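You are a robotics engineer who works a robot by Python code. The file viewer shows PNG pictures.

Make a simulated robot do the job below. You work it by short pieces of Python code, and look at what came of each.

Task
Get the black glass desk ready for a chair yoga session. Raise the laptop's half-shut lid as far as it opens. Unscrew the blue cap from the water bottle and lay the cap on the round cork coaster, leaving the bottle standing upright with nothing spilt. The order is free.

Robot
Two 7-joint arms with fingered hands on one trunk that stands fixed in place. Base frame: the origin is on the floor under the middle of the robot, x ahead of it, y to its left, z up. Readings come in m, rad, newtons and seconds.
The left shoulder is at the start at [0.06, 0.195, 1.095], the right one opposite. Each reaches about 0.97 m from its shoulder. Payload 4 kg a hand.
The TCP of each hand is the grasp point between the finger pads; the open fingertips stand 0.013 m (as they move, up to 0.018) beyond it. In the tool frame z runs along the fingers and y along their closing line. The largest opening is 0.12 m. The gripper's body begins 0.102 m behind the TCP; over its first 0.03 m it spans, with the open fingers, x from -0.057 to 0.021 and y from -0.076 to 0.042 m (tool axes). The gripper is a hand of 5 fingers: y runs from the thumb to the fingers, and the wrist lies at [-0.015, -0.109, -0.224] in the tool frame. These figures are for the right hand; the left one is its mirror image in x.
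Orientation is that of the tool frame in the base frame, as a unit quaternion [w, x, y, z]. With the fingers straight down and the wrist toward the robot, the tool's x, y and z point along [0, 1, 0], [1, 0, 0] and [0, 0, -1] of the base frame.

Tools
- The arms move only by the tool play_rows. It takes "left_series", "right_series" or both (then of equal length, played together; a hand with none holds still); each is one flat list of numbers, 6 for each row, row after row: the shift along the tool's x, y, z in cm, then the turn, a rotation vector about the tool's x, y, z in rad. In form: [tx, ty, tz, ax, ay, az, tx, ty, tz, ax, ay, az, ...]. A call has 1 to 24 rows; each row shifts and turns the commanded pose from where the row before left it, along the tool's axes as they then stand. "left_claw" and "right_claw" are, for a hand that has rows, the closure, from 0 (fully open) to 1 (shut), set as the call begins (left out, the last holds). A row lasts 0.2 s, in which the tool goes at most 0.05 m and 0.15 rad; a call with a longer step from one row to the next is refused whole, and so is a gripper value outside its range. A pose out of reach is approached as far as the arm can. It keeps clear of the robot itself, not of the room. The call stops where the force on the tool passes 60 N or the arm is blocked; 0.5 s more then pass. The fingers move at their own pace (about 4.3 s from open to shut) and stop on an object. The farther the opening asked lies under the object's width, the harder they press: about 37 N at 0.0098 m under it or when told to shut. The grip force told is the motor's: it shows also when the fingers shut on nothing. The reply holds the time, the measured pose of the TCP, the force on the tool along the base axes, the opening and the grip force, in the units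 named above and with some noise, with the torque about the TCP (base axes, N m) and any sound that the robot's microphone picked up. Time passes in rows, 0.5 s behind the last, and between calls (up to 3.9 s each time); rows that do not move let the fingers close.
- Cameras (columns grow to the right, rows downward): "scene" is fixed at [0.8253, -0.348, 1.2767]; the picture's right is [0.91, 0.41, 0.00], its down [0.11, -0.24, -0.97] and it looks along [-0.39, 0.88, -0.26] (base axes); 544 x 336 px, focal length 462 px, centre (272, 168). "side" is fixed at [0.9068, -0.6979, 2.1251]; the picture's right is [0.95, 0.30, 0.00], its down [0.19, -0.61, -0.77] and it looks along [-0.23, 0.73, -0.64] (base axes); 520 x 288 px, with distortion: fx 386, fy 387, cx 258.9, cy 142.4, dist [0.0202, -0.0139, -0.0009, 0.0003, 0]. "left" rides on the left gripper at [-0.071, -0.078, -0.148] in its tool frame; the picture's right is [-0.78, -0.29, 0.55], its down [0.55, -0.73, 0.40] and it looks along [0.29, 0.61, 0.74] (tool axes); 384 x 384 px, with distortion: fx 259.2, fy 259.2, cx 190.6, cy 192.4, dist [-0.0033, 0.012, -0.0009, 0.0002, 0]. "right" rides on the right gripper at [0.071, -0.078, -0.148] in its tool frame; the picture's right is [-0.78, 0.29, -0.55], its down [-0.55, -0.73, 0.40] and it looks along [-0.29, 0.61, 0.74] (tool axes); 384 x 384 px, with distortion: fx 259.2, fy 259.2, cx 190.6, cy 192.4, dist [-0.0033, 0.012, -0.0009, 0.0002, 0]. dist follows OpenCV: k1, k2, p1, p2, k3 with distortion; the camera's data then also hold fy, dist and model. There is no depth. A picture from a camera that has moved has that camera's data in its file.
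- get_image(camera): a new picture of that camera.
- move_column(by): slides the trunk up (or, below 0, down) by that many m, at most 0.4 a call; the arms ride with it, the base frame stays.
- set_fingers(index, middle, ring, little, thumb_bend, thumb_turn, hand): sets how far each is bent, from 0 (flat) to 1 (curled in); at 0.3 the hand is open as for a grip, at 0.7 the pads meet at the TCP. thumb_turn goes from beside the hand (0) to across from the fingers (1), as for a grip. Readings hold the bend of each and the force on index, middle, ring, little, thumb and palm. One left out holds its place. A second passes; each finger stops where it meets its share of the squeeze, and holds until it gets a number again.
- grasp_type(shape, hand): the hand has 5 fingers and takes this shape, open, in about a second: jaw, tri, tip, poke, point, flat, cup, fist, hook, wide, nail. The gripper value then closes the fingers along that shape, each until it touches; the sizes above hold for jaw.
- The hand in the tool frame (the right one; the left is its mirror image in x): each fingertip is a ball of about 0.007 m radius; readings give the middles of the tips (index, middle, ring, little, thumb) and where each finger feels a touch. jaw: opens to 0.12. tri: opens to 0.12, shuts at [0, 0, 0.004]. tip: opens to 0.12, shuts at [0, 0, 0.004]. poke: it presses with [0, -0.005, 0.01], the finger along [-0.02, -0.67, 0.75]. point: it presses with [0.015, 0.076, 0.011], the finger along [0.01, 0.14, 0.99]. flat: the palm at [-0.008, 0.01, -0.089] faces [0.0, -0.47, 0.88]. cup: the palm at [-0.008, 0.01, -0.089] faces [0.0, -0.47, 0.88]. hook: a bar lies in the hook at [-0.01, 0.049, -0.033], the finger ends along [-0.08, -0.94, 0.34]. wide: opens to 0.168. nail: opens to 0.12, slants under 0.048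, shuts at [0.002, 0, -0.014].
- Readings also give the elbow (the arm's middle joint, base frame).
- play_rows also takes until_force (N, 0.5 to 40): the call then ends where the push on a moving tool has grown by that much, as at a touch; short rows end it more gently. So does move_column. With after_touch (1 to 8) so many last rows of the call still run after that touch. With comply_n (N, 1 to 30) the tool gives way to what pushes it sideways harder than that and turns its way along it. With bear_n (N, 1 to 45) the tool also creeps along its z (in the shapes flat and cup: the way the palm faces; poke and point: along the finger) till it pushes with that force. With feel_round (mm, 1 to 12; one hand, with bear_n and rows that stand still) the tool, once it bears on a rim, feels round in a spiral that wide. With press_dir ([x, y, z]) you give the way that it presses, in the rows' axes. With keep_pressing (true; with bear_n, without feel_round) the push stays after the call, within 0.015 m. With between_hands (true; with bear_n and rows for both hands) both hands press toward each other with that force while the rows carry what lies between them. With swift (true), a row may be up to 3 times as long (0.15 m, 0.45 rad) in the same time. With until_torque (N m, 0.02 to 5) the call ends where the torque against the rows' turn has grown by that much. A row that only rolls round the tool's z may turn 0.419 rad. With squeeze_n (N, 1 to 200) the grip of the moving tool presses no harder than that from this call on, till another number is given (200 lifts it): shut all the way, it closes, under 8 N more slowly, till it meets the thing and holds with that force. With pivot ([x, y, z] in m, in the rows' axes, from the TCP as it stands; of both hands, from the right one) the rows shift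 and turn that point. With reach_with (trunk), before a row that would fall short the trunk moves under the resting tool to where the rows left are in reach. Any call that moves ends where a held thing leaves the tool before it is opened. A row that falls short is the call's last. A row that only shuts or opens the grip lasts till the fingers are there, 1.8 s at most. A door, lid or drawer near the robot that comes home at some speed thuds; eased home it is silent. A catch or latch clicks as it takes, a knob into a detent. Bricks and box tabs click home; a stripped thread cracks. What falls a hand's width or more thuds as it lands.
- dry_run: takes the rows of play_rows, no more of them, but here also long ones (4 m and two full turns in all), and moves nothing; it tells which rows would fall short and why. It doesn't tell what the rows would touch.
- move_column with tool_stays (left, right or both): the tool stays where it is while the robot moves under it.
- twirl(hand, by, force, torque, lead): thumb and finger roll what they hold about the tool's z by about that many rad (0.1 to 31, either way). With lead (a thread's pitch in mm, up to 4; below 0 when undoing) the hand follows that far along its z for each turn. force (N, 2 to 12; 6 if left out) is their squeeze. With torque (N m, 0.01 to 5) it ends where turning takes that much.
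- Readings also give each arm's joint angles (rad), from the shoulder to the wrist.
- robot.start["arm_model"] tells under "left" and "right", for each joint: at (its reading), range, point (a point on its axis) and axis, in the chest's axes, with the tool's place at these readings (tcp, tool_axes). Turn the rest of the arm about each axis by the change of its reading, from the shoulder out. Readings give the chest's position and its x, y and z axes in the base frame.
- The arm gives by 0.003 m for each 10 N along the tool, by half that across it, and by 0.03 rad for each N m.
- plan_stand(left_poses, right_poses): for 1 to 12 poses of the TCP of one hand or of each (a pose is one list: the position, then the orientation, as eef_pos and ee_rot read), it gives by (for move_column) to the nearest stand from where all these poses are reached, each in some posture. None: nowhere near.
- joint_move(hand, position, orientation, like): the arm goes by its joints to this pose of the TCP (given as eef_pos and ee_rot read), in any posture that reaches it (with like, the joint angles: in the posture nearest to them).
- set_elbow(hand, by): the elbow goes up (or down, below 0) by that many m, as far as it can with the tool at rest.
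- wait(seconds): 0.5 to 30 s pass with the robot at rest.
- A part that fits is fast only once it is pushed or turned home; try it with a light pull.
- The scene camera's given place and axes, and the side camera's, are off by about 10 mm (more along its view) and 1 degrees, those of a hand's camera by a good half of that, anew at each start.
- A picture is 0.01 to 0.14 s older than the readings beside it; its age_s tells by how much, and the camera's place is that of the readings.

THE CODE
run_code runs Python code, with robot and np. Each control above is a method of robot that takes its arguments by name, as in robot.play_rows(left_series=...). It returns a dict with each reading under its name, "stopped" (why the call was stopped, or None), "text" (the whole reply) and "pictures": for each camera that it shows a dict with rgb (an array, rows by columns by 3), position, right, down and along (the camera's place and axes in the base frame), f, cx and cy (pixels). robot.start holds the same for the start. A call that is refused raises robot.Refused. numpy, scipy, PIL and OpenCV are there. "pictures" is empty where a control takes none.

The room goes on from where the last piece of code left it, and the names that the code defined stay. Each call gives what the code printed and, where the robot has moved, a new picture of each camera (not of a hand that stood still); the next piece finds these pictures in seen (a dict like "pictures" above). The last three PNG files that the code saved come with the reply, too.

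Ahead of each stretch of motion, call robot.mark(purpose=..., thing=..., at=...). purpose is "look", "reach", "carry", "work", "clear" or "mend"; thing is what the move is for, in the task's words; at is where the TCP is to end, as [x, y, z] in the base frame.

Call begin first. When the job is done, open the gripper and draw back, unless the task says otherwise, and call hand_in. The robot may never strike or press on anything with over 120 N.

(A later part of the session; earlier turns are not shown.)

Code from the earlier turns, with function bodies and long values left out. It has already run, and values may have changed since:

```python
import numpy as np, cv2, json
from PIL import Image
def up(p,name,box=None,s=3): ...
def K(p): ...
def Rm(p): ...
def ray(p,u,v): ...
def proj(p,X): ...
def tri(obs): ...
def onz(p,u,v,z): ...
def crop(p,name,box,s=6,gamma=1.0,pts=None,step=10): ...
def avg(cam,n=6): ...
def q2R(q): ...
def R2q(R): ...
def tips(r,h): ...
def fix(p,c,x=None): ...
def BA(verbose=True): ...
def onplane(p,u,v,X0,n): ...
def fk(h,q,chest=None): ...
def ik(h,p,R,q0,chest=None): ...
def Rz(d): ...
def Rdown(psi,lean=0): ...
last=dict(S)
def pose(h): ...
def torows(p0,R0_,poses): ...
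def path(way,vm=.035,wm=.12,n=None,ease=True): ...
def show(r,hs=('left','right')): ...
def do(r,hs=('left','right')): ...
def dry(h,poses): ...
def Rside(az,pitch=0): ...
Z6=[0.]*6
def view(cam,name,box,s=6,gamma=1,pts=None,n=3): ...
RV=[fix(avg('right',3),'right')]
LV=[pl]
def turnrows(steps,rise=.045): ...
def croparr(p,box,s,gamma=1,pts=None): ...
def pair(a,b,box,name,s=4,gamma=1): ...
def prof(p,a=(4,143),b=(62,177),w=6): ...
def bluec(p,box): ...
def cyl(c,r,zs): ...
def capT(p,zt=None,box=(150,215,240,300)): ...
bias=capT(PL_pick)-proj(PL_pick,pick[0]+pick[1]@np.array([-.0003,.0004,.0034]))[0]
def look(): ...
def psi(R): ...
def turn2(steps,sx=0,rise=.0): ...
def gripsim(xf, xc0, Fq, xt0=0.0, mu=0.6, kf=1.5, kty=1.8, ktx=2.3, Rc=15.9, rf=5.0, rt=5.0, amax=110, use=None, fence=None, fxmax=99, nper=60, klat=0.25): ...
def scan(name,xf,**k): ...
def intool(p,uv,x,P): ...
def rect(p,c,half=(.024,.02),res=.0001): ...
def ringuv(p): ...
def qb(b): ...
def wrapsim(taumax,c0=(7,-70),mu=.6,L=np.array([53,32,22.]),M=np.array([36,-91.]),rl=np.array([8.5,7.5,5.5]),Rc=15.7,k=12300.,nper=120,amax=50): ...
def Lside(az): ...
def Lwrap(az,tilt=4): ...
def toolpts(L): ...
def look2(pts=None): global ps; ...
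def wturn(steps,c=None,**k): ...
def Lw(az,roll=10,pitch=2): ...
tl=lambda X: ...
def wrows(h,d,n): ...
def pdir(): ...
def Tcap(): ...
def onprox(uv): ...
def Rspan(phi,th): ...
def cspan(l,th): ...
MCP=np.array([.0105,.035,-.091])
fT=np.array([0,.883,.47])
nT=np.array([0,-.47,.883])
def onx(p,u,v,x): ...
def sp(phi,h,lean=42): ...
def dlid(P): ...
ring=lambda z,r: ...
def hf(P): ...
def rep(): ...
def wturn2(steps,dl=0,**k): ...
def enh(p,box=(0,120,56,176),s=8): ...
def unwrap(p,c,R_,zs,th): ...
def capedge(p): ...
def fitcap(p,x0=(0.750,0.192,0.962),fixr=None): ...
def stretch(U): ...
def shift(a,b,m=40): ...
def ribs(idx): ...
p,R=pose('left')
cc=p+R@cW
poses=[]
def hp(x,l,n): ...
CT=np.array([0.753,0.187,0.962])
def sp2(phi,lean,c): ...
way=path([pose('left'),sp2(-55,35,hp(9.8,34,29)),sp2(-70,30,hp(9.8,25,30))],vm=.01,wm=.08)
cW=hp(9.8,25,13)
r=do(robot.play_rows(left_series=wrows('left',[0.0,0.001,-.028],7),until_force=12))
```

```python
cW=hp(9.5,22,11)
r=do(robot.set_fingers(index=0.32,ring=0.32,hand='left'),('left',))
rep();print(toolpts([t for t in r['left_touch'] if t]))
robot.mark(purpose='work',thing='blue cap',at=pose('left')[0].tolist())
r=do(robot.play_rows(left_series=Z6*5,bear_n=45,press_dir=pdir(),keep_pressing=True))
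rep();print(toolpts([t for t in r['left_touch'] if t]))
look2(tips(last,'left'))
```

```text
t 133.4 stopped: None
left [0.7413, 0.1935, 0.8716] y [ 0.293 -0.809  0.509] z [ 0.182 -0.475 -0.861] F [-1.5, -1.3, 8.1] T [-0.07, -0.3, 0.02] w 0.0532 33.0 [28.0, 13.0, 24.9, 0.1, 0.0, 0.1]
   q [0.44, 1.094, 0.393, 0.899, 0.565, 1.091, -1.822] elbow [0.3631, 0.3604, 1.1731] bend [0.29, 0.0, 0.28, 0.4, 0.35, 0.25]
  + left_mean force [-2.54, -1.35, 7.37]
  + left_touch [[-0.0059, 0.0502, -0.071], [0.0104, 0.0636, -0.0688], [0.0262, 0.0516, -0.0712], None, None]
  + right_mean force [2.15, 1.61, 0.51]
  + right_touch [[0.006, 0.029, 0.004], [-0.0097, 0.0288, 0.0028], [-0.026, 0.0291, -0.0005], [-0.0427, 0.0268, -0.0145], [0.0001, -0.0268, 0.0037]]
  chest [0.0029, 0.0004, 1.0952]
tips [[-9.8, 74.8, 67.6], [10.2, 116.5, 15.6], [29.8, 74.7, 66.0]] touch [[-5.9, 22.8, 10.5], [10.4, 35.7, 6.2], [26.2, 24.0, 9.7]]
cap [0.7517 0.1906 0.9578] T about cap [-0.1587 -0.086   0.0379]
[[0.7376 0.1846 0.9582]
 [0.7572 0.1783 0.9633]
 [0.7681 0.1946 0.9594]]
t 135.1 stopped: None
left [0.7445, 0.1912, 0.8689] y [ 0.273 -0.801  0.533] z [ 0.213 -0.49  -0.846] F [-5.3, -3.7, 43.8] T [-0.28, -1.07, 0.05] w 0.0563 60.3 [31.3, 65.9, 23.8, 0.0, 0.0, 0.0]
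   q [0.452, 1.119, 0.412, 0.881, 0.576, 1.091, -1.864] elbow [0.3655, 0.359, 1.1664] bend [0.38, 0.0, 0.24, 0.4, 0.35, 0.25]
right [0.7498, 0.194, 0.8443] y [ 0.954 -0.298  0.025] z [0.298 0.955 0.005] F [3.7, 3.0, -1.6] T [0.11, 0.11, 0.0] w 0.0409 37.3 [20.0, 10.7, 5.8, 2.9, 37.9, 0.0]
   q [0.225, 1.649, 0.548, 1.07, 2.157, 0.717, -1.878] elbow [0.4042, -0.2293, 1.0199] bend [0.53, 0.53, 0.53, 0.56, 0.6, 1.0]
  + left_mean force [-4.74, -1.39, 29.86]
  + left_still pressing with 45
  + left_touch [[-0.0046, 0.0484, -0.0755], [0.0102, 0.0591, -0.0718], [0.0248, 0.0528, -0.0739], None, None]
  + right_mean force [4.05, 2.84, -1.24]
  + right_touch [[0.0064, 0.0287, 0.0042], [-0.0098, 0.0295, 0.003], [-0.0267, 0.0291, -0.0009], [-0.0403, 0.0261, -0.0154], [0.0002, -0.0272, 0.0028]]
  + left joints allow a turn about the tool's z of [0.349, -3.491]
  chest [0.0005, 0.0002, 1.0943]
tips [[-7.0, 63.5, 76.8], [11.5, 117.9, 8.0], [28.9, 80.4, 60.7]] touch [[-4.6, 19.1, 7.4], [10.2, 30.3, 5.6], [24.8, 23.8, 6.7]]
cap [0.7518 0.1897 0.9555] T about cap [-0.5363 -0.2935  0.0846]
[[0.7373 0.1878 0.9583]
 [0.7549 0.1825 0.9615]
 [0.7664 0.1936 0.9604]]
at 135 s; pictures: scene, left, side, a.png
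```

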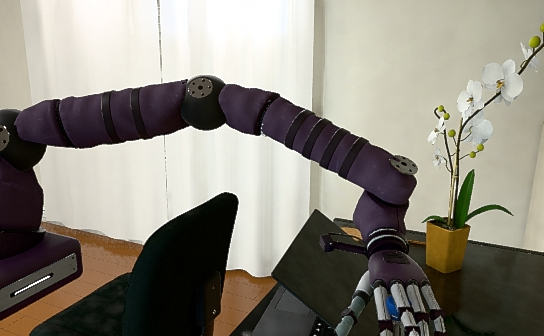

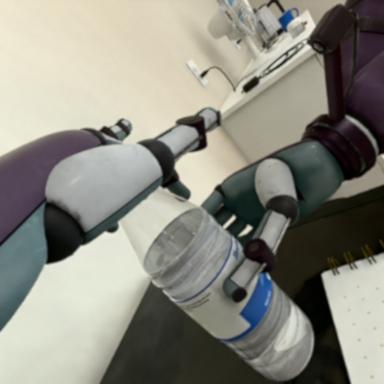

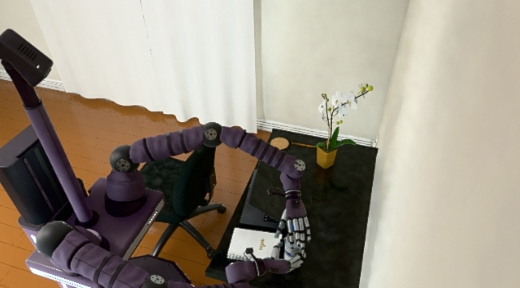

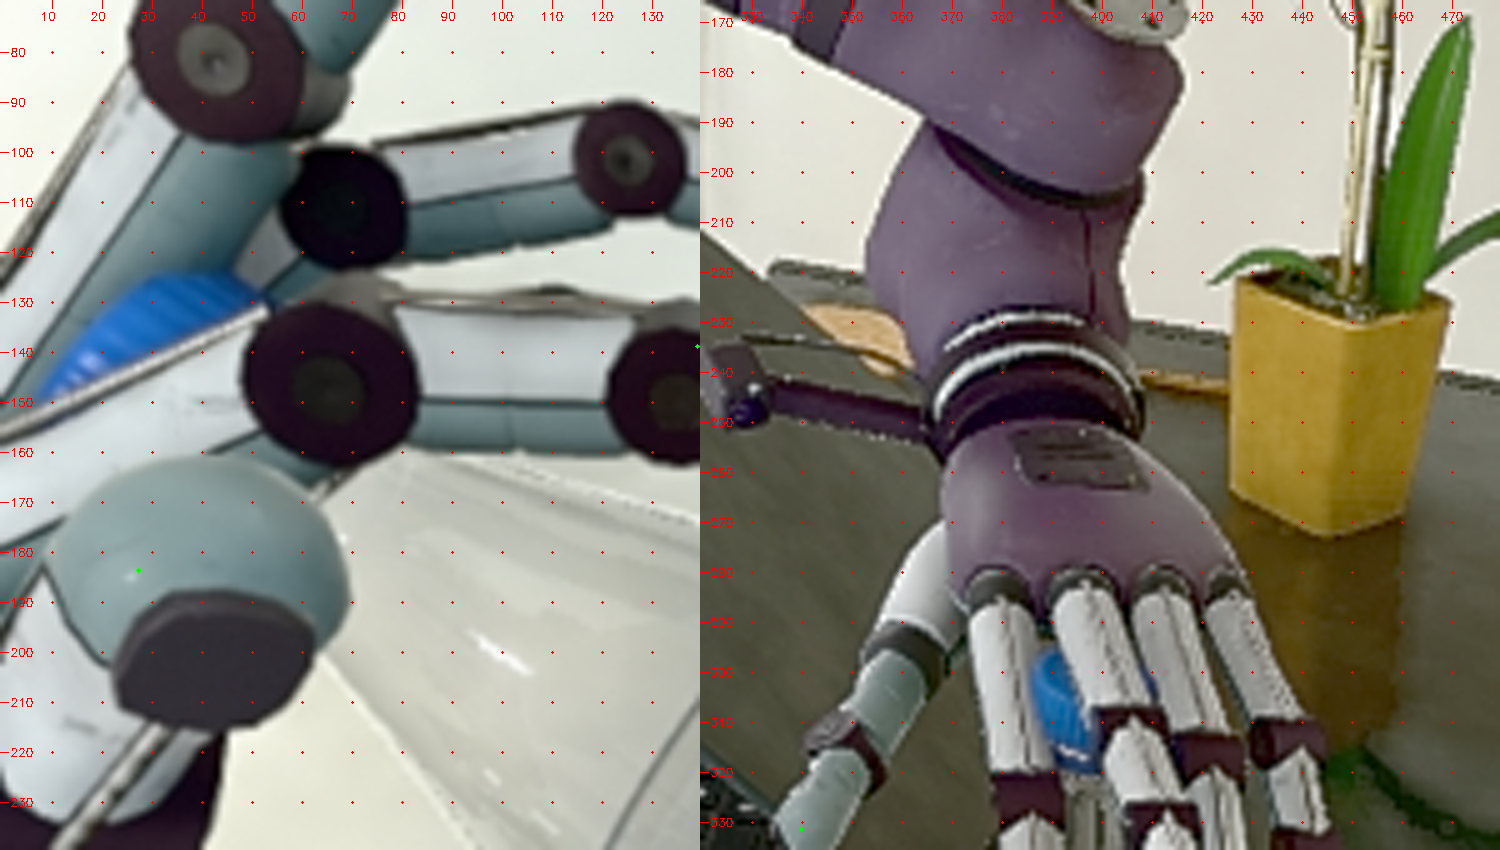

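```python
r=wturn([.05,.1,.12,.08],bear_n=45,press_dir=pdir(),keep_pressing=True)
rep();print(toolpts([t for t in r['left_touch'] if t]))
```

```text
t 136.5 stopped: None
left [0.7425, 0.19, 0.8688] y [ 0.517 -0.677  0.524] z [ 0.359 -0.384 -0.85 ] F [-6.4, 0.8, 44.8] T [-0.08, -1.03, -0.59] w 0.0565 49.4 [19.7, 55.5, 23.3, 0.1, 0.0, 0.0]
   q [0.541, 0.953, 0.463, 1.267, 0.791, 0.632, -1.991] elbow [0.3313, 0.3898, 1.2121] bend [0.38, 0.0, 0.24, 0.4, 0.35, 0.25]
right [0.7479, 0.1942, 0.8446] y [ 0.96  -0.279  0.026] z [0.279 0.96  0.004] F [5.8, 0.8, -2.2] T [0.1, 0.1, 0.65] w 0.0409 37.1 [21.8, 11.4, 6.5, 4.0, 36.7, 0.0]
   q [0.223, 1.642, 0.541, 1.061, 2.122, 0.709, -1.838] elbow [0.4044, -0.2298, 1.0222] bend [0.52, 0.52, 0.52, 0.55, 0.6, 1.0]
  + left_still pressing with 45
  + left_touch [[-0.0056, 0.0519, -0.0705], [0.0097, 0.0536, -0.0763], [0.0249, 0.0529, -0.0736], None, None]
  + right_touch [[0.0057, 0.0299, 0.0041], [-0.0101, 0.0297, 0.0035], [-0.0268, 0.029, -0.0013], [-0.0409, 0.0292, -0.0159], [0.0005, -0.0265, 0.0033]]
  + left joints allow a turn about the tool's z of [1.571, -0.698]
  chest [0.0003, 0.0004, 1.0942]
[[-0.0061, 0.0546, 0.0058], [0.013, 0.1276, -0.0199], [0.0298, 0.079, -0.0014], [0.0565, 0.0527, -0.0144], [-0.0624, 0.0564, -0.0392]]
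tips [[-6.1, 62.8, 76.3], [13.0, 115.2, 19.3], [29.8, 81.0, 58.4]] touch [[-5.6, 24.6, 10.2], [9.7, 23.3, 4.2], [24.9, 24.0, 7.0]]
cap [0.7499 0.1899 0.9554] T about cap [-0.0068 -0.146  -0.5953]
[[0.7397 0.1785 0.9557]
 [0.7503 0.1892 0.9622]
 [0.7628 0.1981 0.9602]]
at 137 s; pictures: scene, left, side, a.png
```

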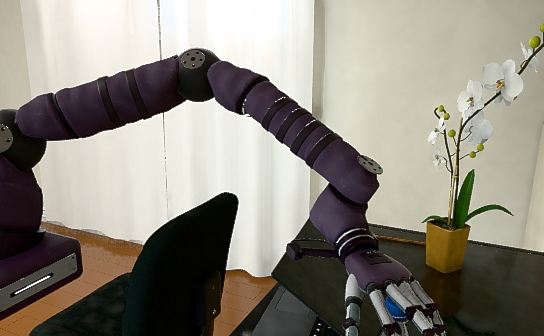

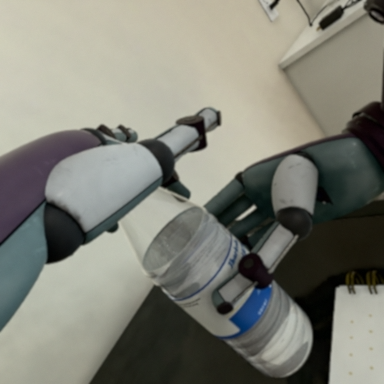

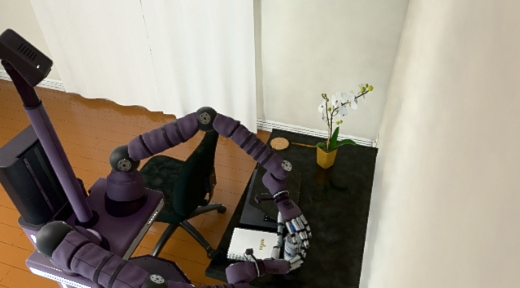

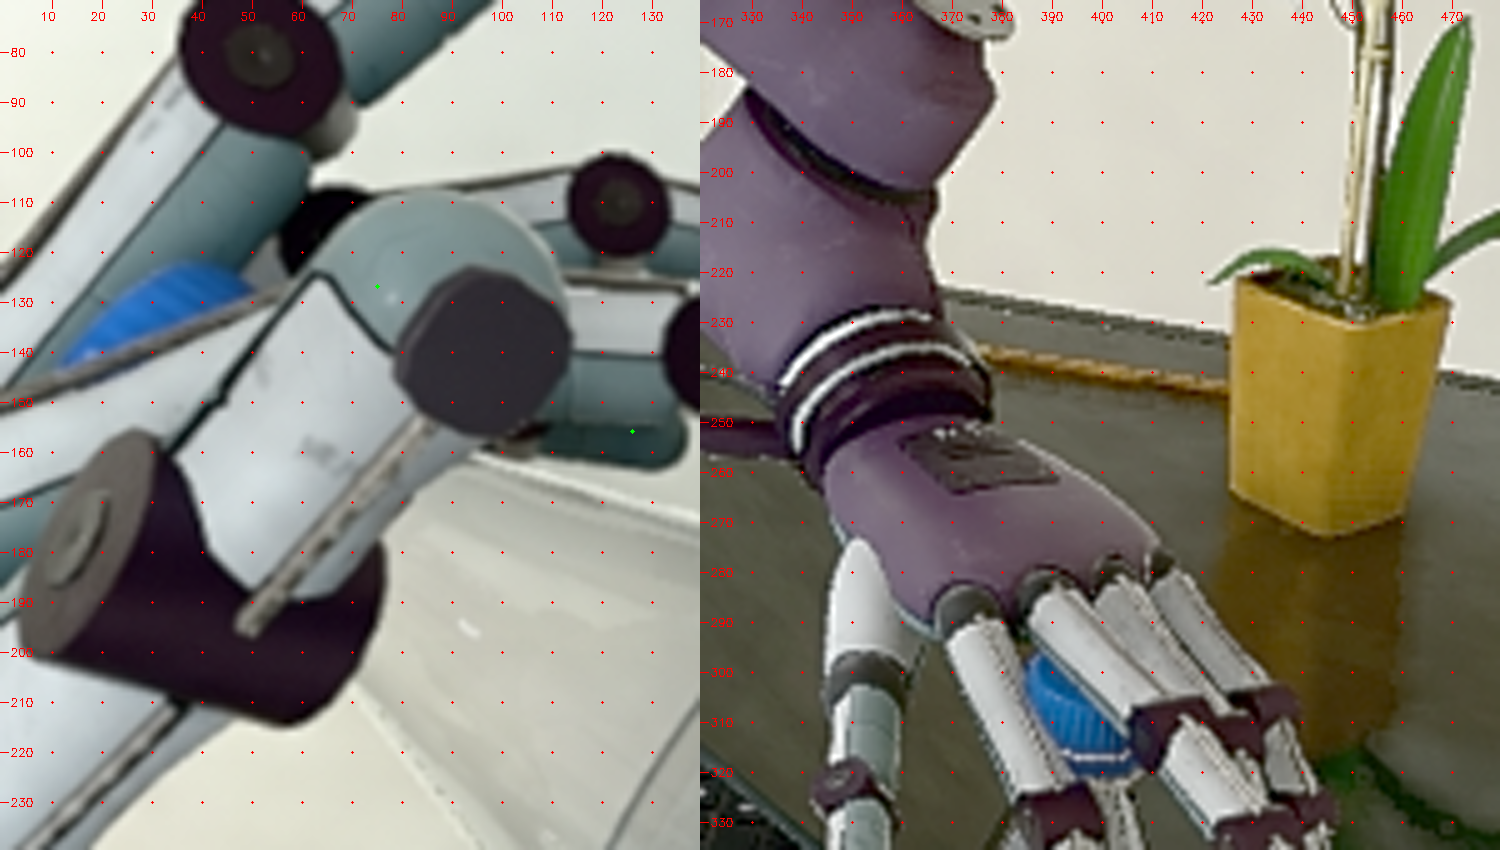

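```python
SV=[fix(avg('scene',12),'scene')];RV.append(fix(avg('right',8),'right'))
r=wturn([.05,.05],bear_n=45,press_dir=pdir(),keep_pressing=True)
rep();print(toolpts([t for t in r['left_touch'] if t]))
SV.append(fix(avg('scene',12),'scene'));RV[-1]=fix(avg('right',8),'right')
def cmp():
    Image.fromarray(np.vstack([np.hstack([croparr(SV[i],(380,292,415,324),14,.7),croparr(RV[i],(5,112,61,144),14,1.)]) for i in (-2,-1)])).save('b.png')
    Image.fromarray(np.vstack([np.hstack([enh(SV[i],(380,292,415,324),14),enh(RV[i],(5,112,61,144),14)]) for i in (-2,-1)])).save('c.png')
cmp()
```

```text
t 137.6 stopped: None
left [0.7418, 0.1886, 0.8678] y [ 0.589 -0.618  0.521] z [ 0.395 -0.342 -0.853] F [-6.5, 1.5, 44.7] T [0.02, -0.91, -0.4] w 0.0565 47.7 [21.8, 53.4, 19.9, 0.1, 0.0, 0.0]
   q [0.581, 0.929, 0.513, 1.356, 0.878, 0.487, -2.056] elbow [0.323, 0.3987, 1.2154] bend [0.37, 0.0, 0.24, 0.4, 0.35, 0.25]
right [0.748, 0.1942, 0.8447] y [ 0.959 -0.282  0.025] z [0.282 0.959 0.003] F [4.9, 1.9, -1.6] T [0.15, 0.1, 0.54] w 0.0408 37.2 [21.5, 11.3, 6.7, 3.0, 36.1, 0.0]
   q [0.223, 1.644, 0.543, 1.063, 2.128, 0.709, -1.845] elbow [0.4028, -0.2313, 1.0216] bend [0.52, 0.52, 0.52, 0.55, 0.6, 1.0]
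  + left_still pressing with 45
  + left_touch [[-0.0044, 0.0522, -0.0701], [0.01, 0.0521, -0.0775], [0.025, 0.0522, -0.0733], None, None]
  + right_touch [[0.0061, 0.0295, 0.0045], [-0.0112, 0.0288, 0.0042], [-0.0267, 0.0306, -0.002], [-0.0419, 0.0277, -0.0156], [-0.0004, -0.027, 0.0033]]
  + left joints allow a turn about the tool's z of [2.618, -6.283]
  chest [0.0003, 0.0004, 1.0942]
[[-0.0061, 0.0546, 0.0058], [0.0099, 0.1323, -0.024], [0.0283, 0.0801, -0.0004], [0.0565, 0.0527, -0.0144], [-0.0624, 0.0564, -0.0392]]
tips [[-6.1, 62.8, 76.3], [9.9, 117.4, 13.4], [28.3, 82.4, 58.8]] touch [[-4.4, 25.0, 10.4], [10.0, 21.4, 3.9], [25.0, 23.5, 7.5]]
cap [0.7495 0.1891 0.9543] T about cap [ 0.126  -0.0049 -0.415 ]
[[0.7417 0.1772 0.9546]
 [0.7489 0.19   0.9614]
 [0.7612 0.1991 0.9586]]
at 138 s; pictures: scene, left, side, a.png, b.png, c.png
```

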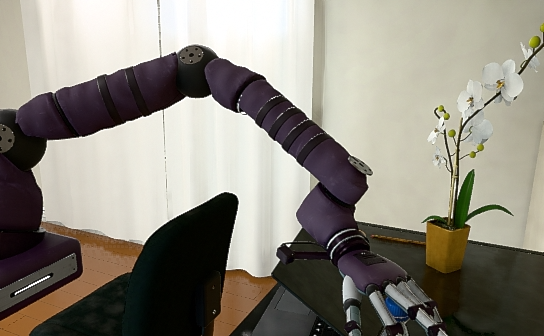

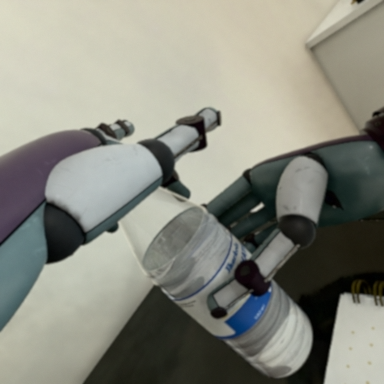

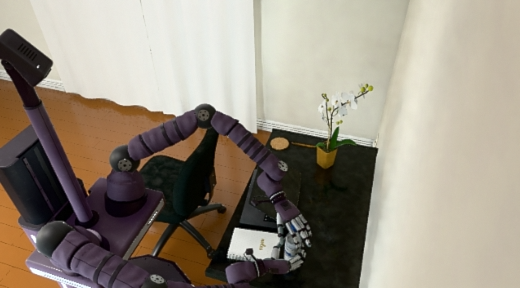

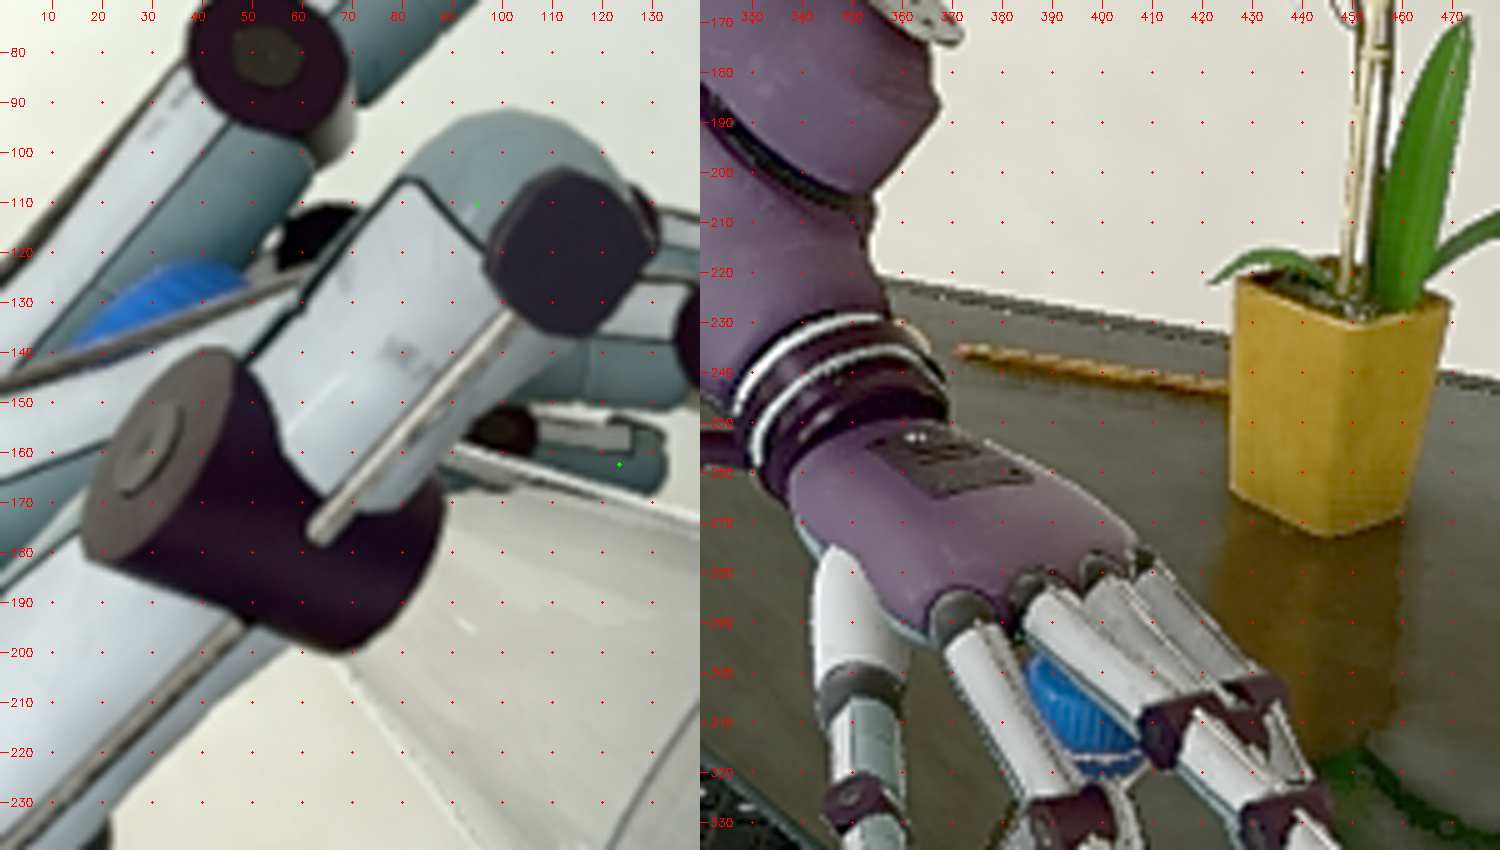

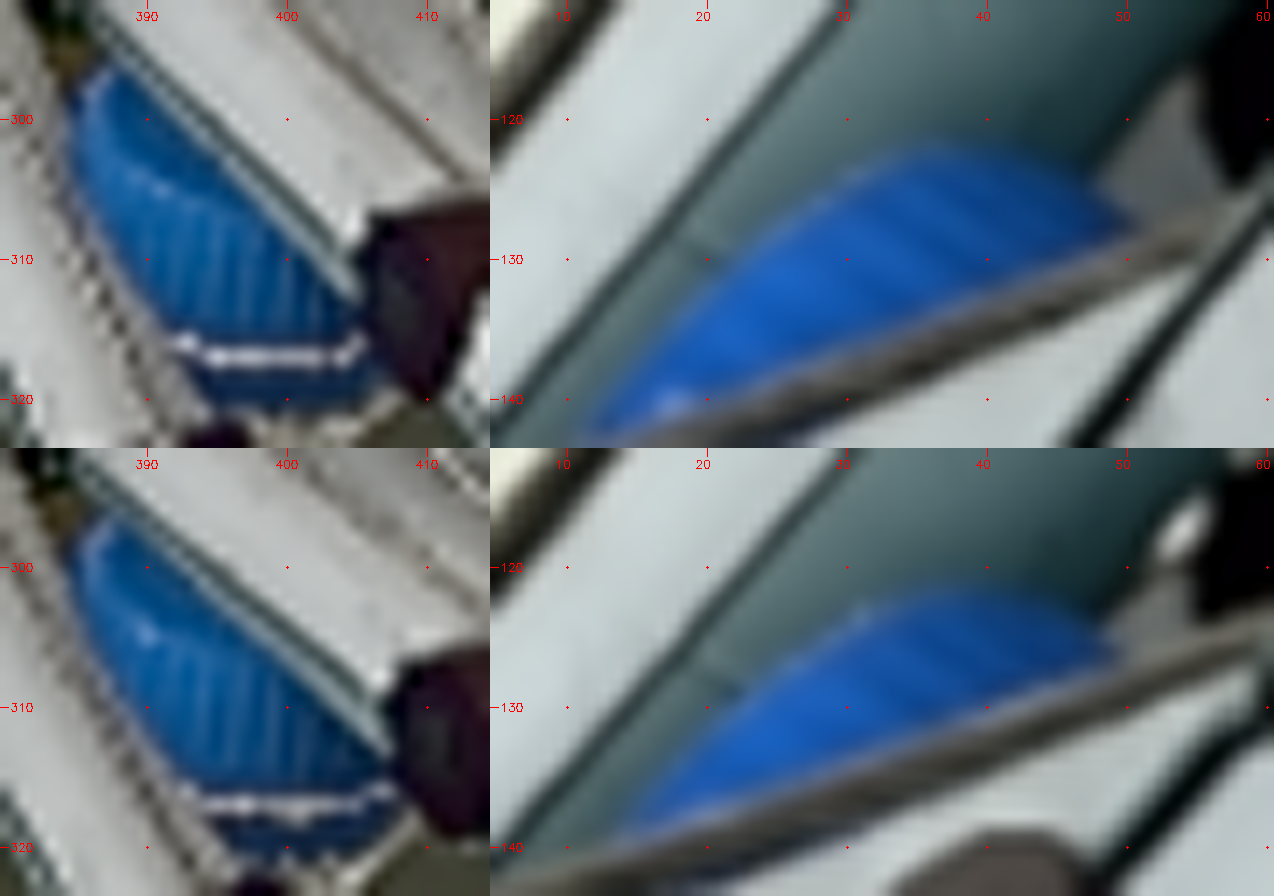

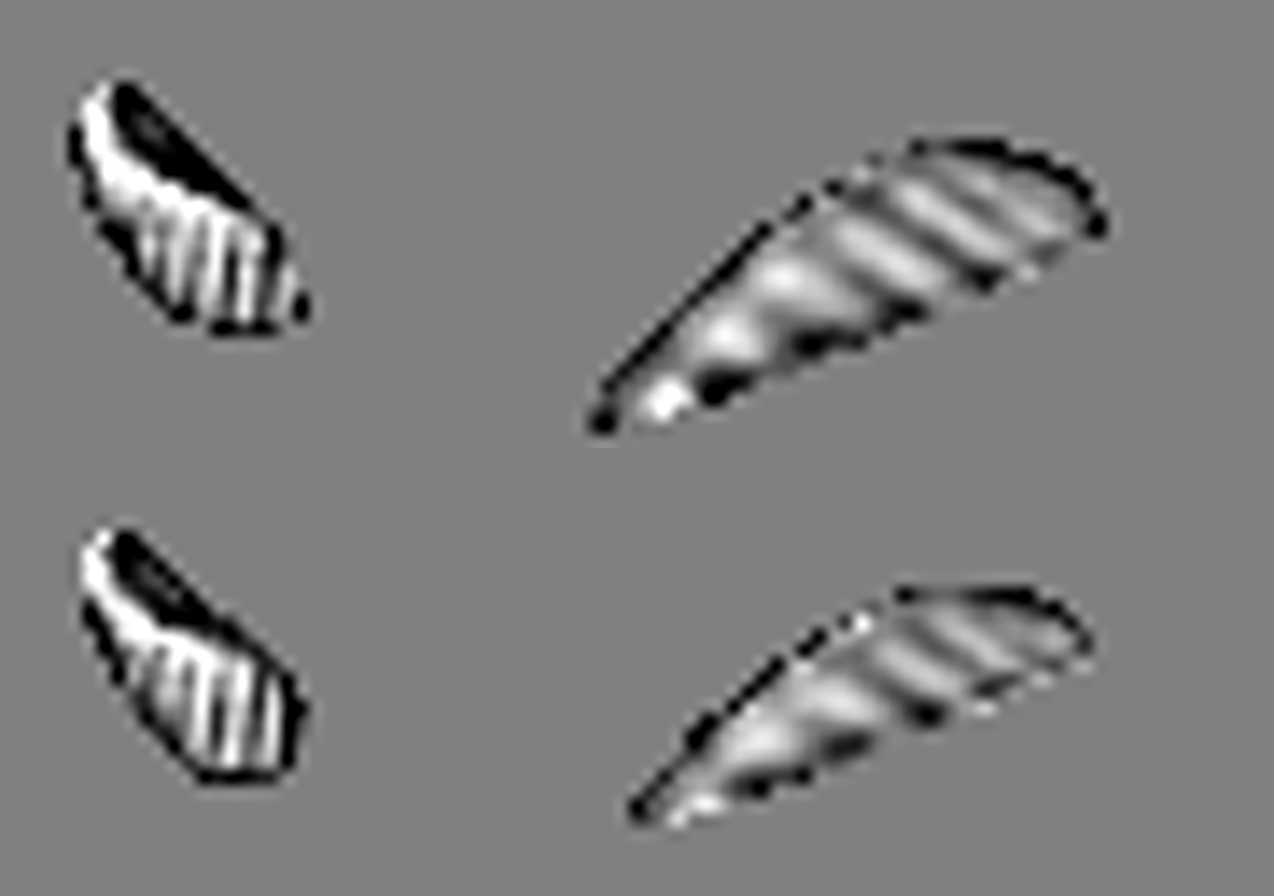

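```python
r=wturn([.06,.09,.06],bear_n=35,press_dir=pdir(),keep_pressing=True)
rep();print(toolpts([t for t in r['left_touch'] if t]))
SV.append(fix(avg('scene',12),'scene'));RV[-1]=fix(avg('right',8),'right')
cmp()
```

```text
t 138.8 stopped: None
left [0.7434, 0.1878, 0.8681] y [ 0.705 -0.484  0.518] z [ 0.459 -0.245 -0.854] F [-4.4, 0.9, 36.7] T [0.09, -0.87, -0.1] w 0.0567 54.9 [28.6, 58.3, 22.9, 0.0, 0.1, 0.0]
   q [0.745, 0.965, 0.759, 1.496, 1.072, 0.157, -2.313] elbow [0.3035, 0.4299, 1.1998] bend [0.38, 0.0, 0.24, 0.4, 0.35, 0.25]
right [0.7506, 0.1944, 0.8451] y [ 0.956 -0.293  0.023] z [0.293 0.956 0.006] F [4.3, 1.8, -2.0] T [0.13, 0.22, 0.21] w 0.0408 37.0 [20.6, 10.4, 6.2, 3.4, 36.9, 0.0]
   q [0.225, 1.644, 0.546, 1.07, 2.143, 0.712, -1.864] elbow [0.4028, -0.2313, 1.0216] bend [0.52, 0.53, 0.52, 0.55, 0.6, 1.0]
  + left_still pressing with 35
  + left_touch [[-0.005, 0.0501, -0.0717], [0.0093, 0.0548, -0.0758], [0.0245, 0.0544, -0.074], None, None]
  + right_touch [[0.006, 0.0304, 0.0039], [-0.01, 0.0286, 0.0043], [-0.0269, 0.0301, -0.0021], [-0.0424, 0.028, -0.015], [-0.0002, -0.0265, 0.003]]
  + left joints allow a turn about the tool's z of [3.142, -6.283]
  chest [0.0009, 0.0006, 1.0941]
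[[-0.0057, 0.0539, 0.007], [0.0111, 0.1349, -0.0281], [0.0293, 0.0794, -0.0008], [0.0565, 0.0527, -0.0144], [-0.0624, 0.0564, -0.0392]]
tips [[-5.7, 62.7, 77.7], [11.1, 117.8, 8.6], [29.3, 81.6, 58.8]] touch [[-5.0, 22.4, 9.9], [9.3, 24.6, 4.1], [24.5, 25.1, 5.9]]
cap [0.7506 0.1893 0.9547] T about cap [ 0.112  -0.2231 -0.1132]
[[0.7431 0.1769 0.955 ]
 [0.7522 0.1877 0.9617]
 [0.761  0.2002 0.9607]]
at 139 s; pictures: scene, left, side, a.png, b.png, c.png
```

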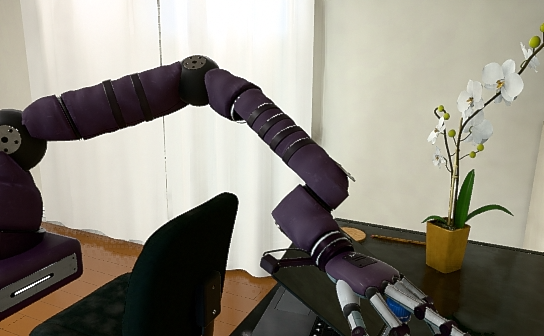

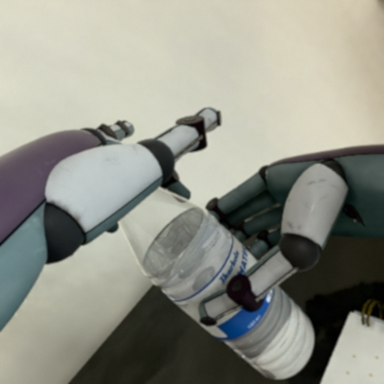

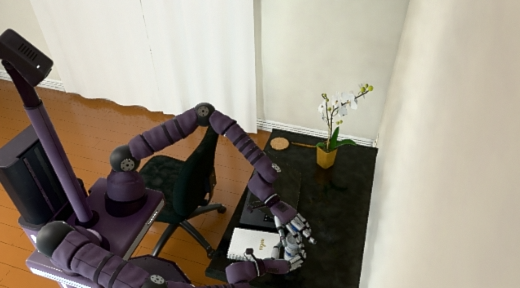

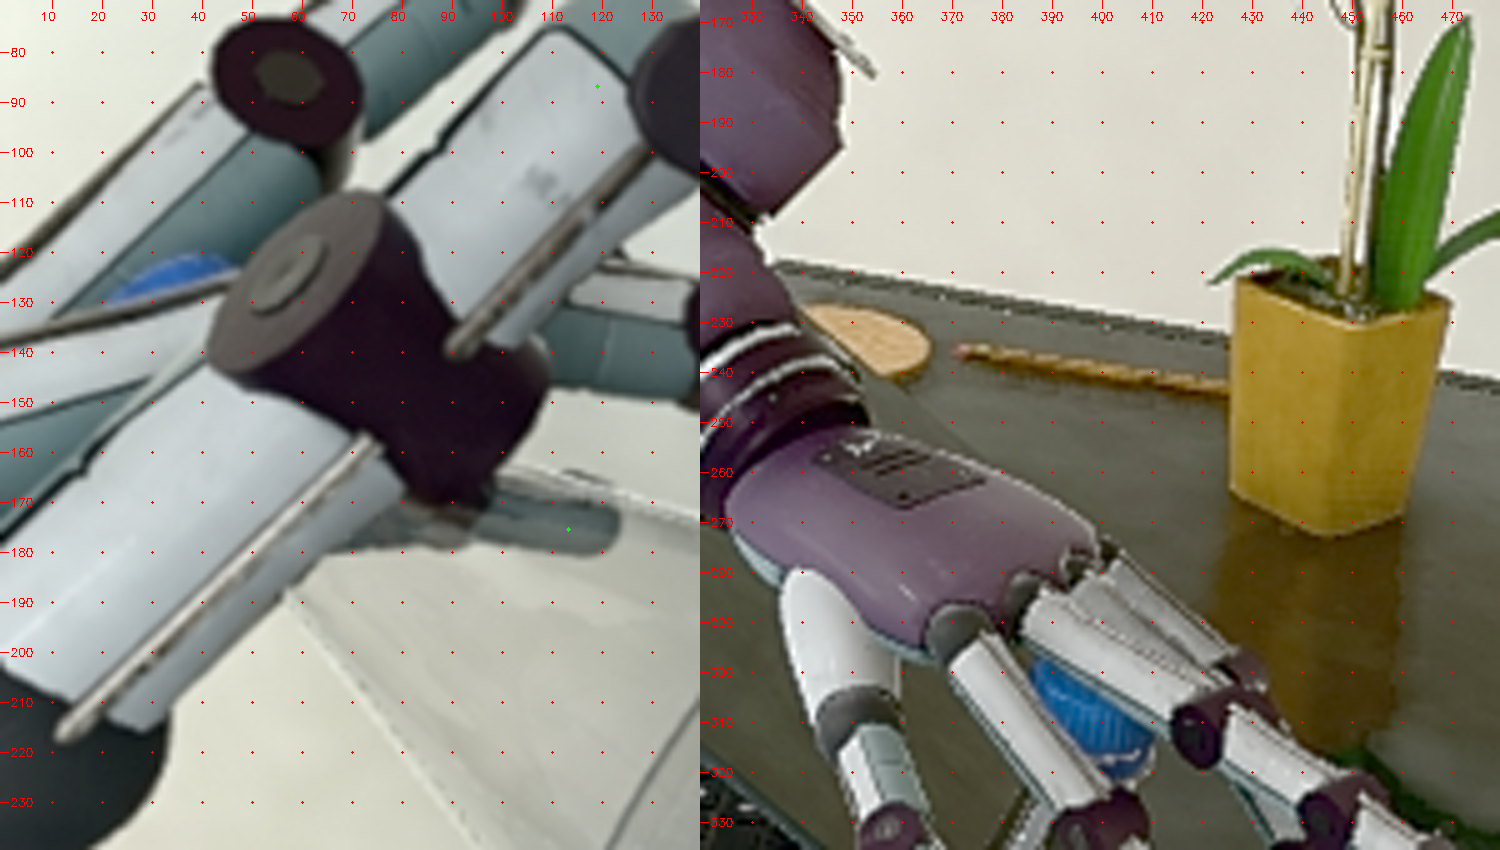

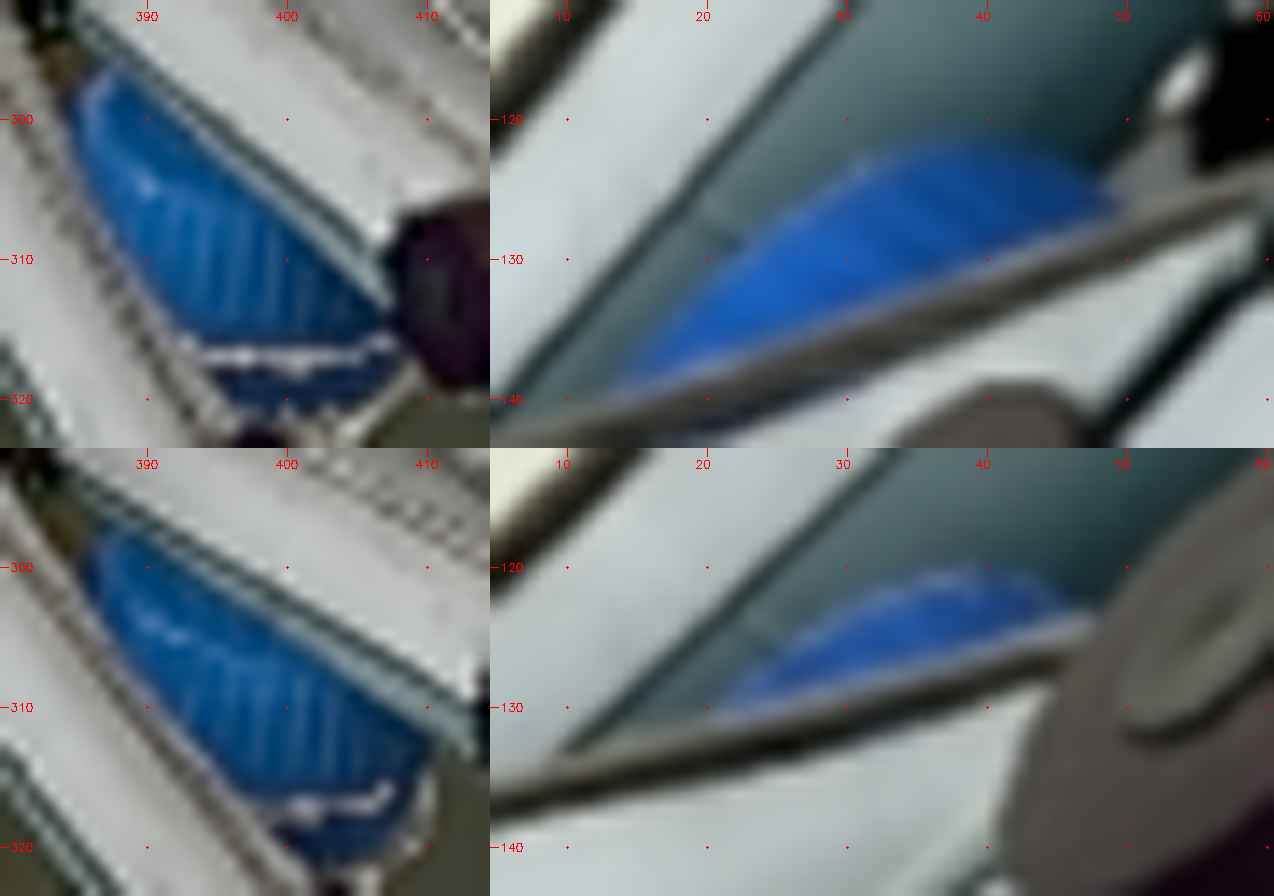

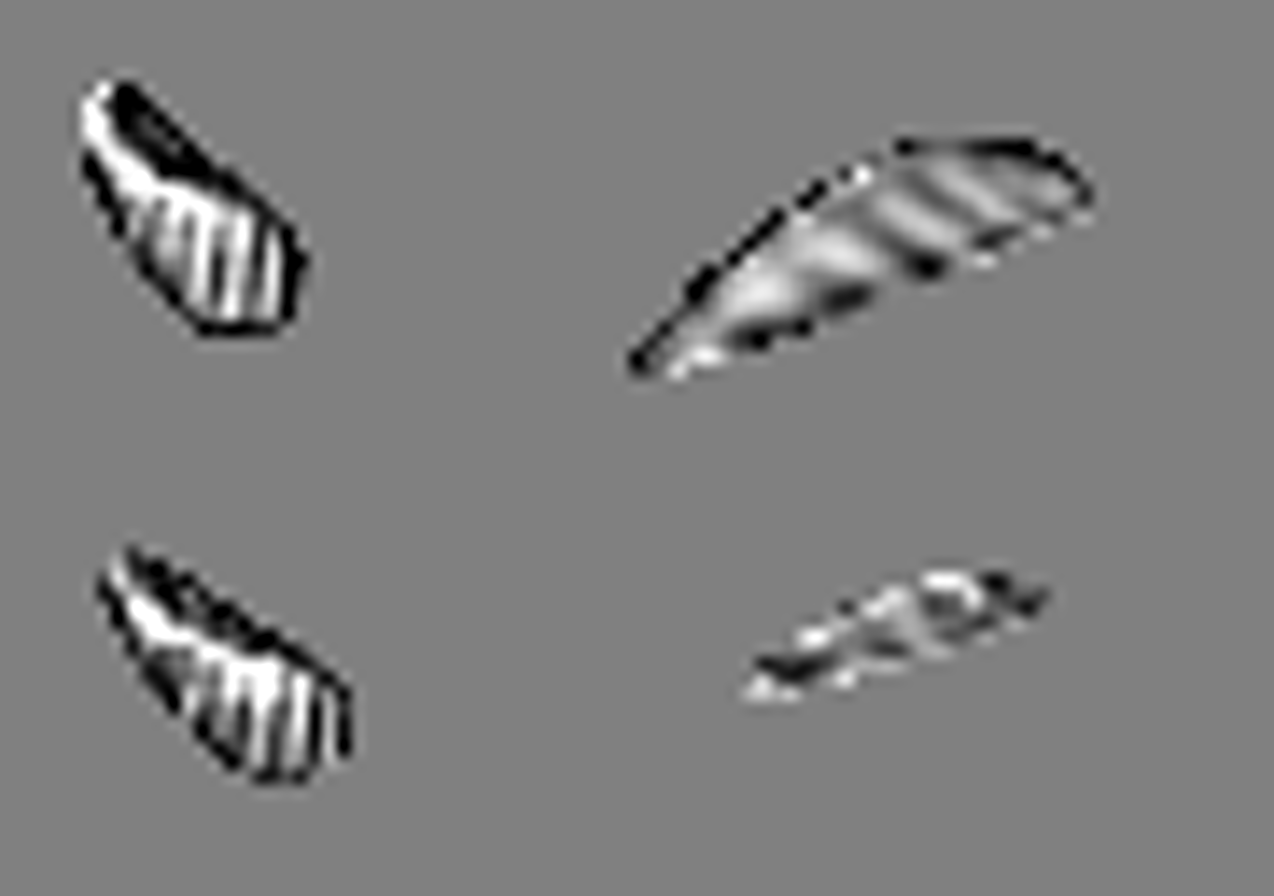

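```python
p,R=pose('left');cc=p+R@cW
poses=[]
for a,h in ((0,.001),(0,.004),(0,.008),(0,.013),(0,.019),(-1,.027),(-4,.037),(-8,.048),(-12,.058)):
    R1=Rz(a)@R;poses.append((cc+[0,0,h]-R1@cW,R1))
robot.mark(purpose='clear',thing='blue cap',at=(poses[-1][0]-[0,0,.018]).tolist())
r=do(robot.play_rows(left_series=torows(p,R,poses),left_claw=0.4))
rep();look2(tips(last,'left'))
```

```text
t 141.3 stopped: None
left [0.7431, 0.1921, 0.9049] y [ 0.618 -0.614  0.492] z [ 0.364 -0.332 -0.87 ] F [0.3, 0.6, 1.1] T [0.03, 0.05, -0.01] w 0.0387 0.0 [0.0, 0.0, 0.0, 0.0, 0.0, 0.0]
   q [0.513, 0.826, 0.452, 1.384, 0.853, 0.494, -1.911] elbow [0.3144, 0.3838, 1.2541] bend [0.07, 0.07, 0.07, 0.12, 0.35, 0.25]
right [0.749, 0.1944, 0.8455] y [ 0.955 -0.296  0.028] z [0.296 0.955 0.002] F [-1.0, 0.2, -0.9] T [-0.03, 0.02, -0.02] w 0.0408 36.7 [18.6, 11.3, 4.6, 3.2, 40.1, 0.0]
   q [0.23, 1.642, 0.55, 1.089, 2.162, 0.724, -1.895] elbow [0.4004, -0.2316, 1.0219] bend [0.53, 0.53, 0.53, 0.56, 0.6, 1.0]
  + right_touch [[0.0064, 0.0296, 0.0034], [-0.0113, 0.0292, 0.0032], [-0.0263, 0.0301, -0.0014], [-0.0422, 0.0276, -0.0142], [0.0009, -0.0273, 0.0028]]
  + left joints allow a turn about the tool's z of [2.618, -6.283]
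  chest [0.0032, 0.001, 1.0943]
tips [[-20.3, 98.1, 33.9], [9.8, 110.9, 40.4], [37.8, 101.0, 33.5]] touch []
cap [0.7544 0.1922 0.9911] T about cap [ 0.0816  0.0365 -0.0167]
at 141 s; pictures: scene, left, side, a.png
```

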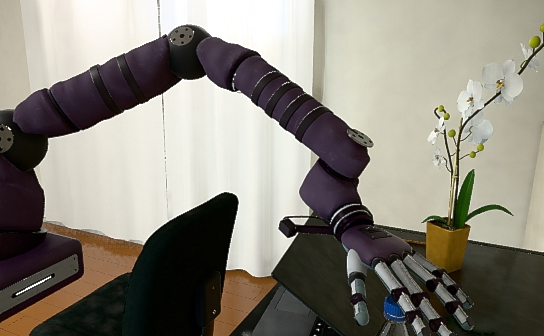

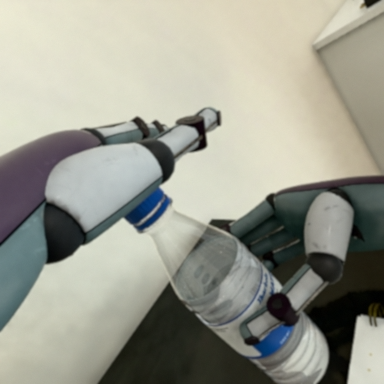

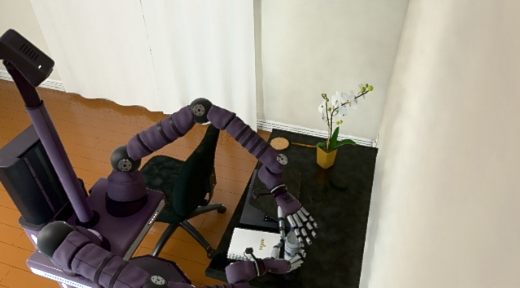

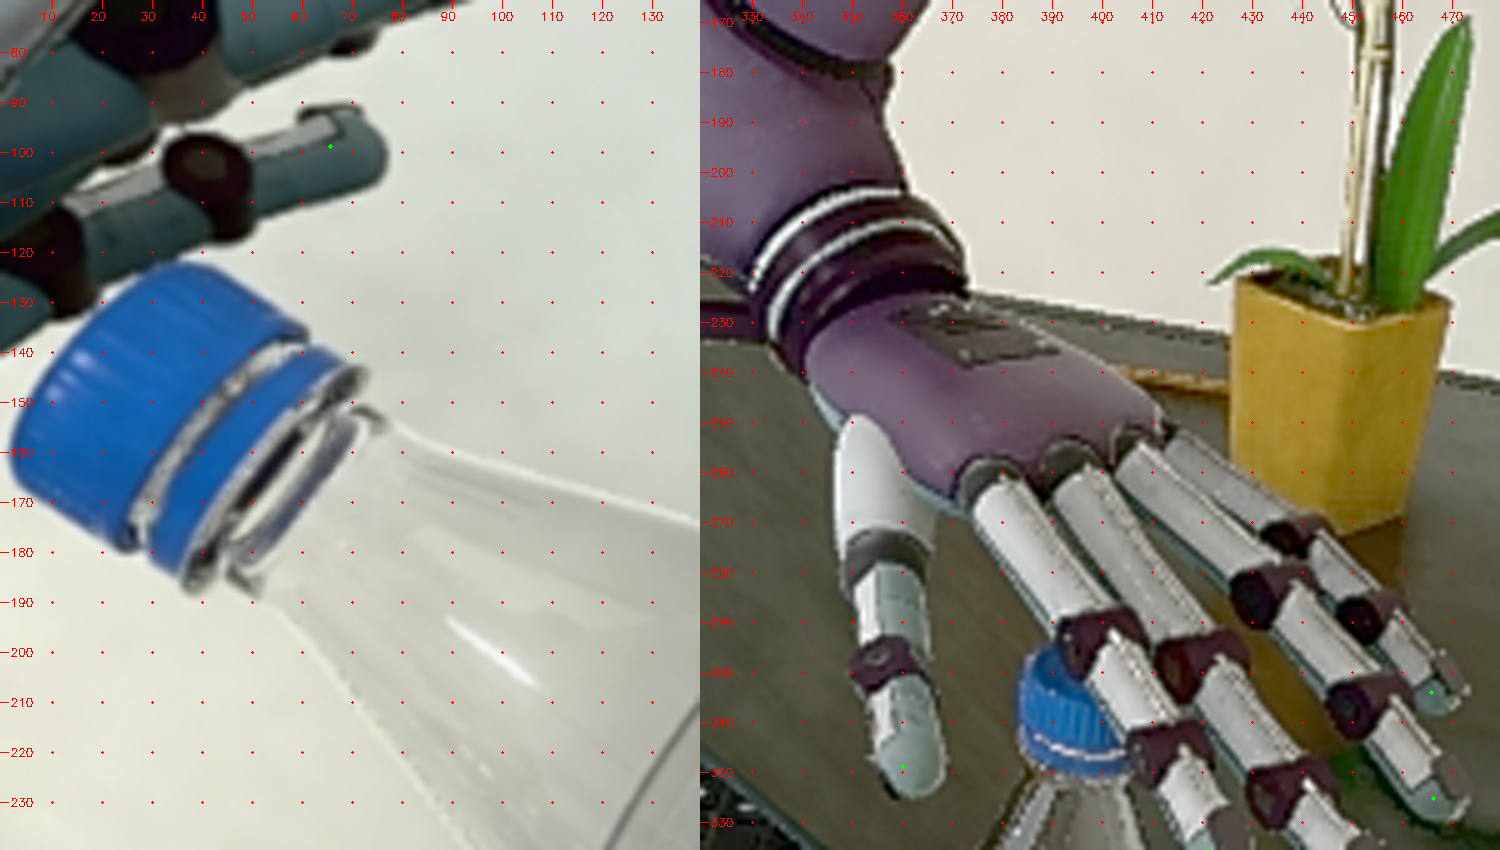

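```python
print(fitcap(RV[-1],(.76,.198,.962)),prof(RV[-1]))
CC=np.array([0.7485,0.189,0.955])
way=path([pose('left'),(np.r_[CC[:2],0.972],Rdown(-65))],vm=.02,wm=.12)
dry('left',way+[(np.r_[CC[:2],0.96],Rdown(a)) for a in (-65,-40,-15,10,35,60,80)])
```

```text
(array([0.7605, 0.1961, 0.962 ]), np.float64(0.0773640753308733)) [ 4.4 33.3 37.4 47.2]
every row is in reach
left fingertips at the last pose, as now bent (base frame): [[0.787, 0.29, 0.975], [0.759, 0.302, 0.963], [0.73, 0.302, 0.974], [0.699, 0.282, 0.991], [0.82, 0.234, 0.998]]
at 141 s; pictures: scene, side
```

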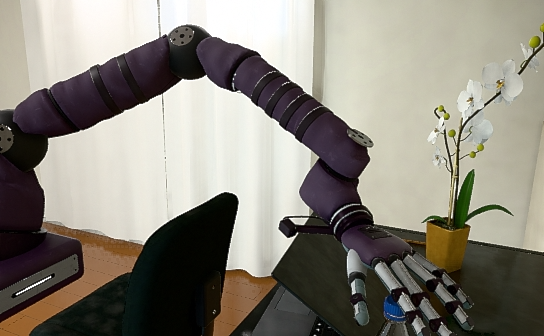

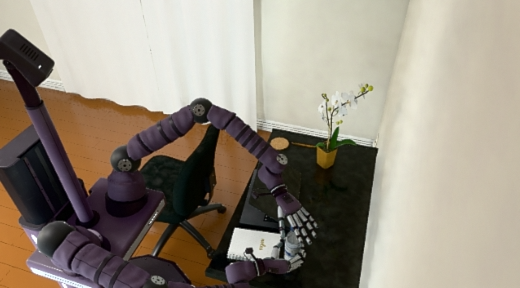

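```python
robot.mark(purpose='reach',thing='blue cap',at=[CC[0],CC[1],0.96])
r=do(robot.play_rows(left_series=torows(*pose('left'),way)),('left',))
r=do(robot.grasp_type(shape='tri',hand='left'),('left',))
look()
print(onz(LV[-1],*(capT(LV[-1])-bias),0.9535),pose('left')[0],last['left_fingertips'])
```

```text
t 143.3 stopped: None
left [0.7485, 0.1884, 0.9703] y [ 0.425 -0.905 -0.002] z [ 0.002  0.002 -1.   ] F [0.5, 0.2, -0.1] T [0.01, 0.01, 0.0] w 0.0388 0.0 [0.0, 0.1, 0.0, 0.0, 0.1, 0.1]
   q [0.014, 0.906, 0.052, 0.888, 0.22, 1.084, -1.246] elbow [0.3598, 0.2628, 1.2721] bend [0.07, 0.07, 0.07, 0.12, 0.35, 0.25]
  + right_touch [[0.0056, 0.0294, 0.0041], [-0.0108, 0.0295, 0.0032], [-0.0271, 0.0305, -0.0018], [-0.0419, 0.0279, -0.0138], [-0.0002, -0.0268, 0.0029]]
  + left joints allow a turn about the tool's z of [0.349, -2.793]
  chest [0.0034, 0.0005, 1.0943]
t 144.2 stopped: None
left [0.7485, 0.1882, 0.9704] y [ 0.425 -0.905 -0.002] z [ 0.002  0.002 -1.   ] F [-0.6, 0.7, -0.1] T [0.01, -0.02, 0.0] w 0.1131 0.1 [0.0, 0.0, 0.0, 0.0, 0.0, 0.0]
   q [0.014, 0.906, 0.051, 0.89, 0.22, 1.082, -1.246] elbow [0.3598, 0.2628, 1.2721] bend [0.3, 0.29, 0.92, 0.92, 0.34, 0.94]
  + right_touch [[0.0063, 0.0295, 0.004], [-0.0097, 0.0277, 0.003], [-0.027, 0.0296, -0.0015], [-0.042, 0.0276, -0.0137], [0.0005, -0.0272, 0.0029]]
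  chest [0.0034, 0.0006, 1.0943]
[0.749  0.1893 0.9535] [0.7485 0.1882 0.9704] [[-0.0095, 0.0682, 0.0055], [0.0085, 0.0675, 0.0048], [0.0241, -0.0124, -0.0582], [0.0366, -0.0107, -0.0658], [-0.0065, -0.0627, 0.0043]]
at 144 s; pictures: scene, left, side, a.png
```

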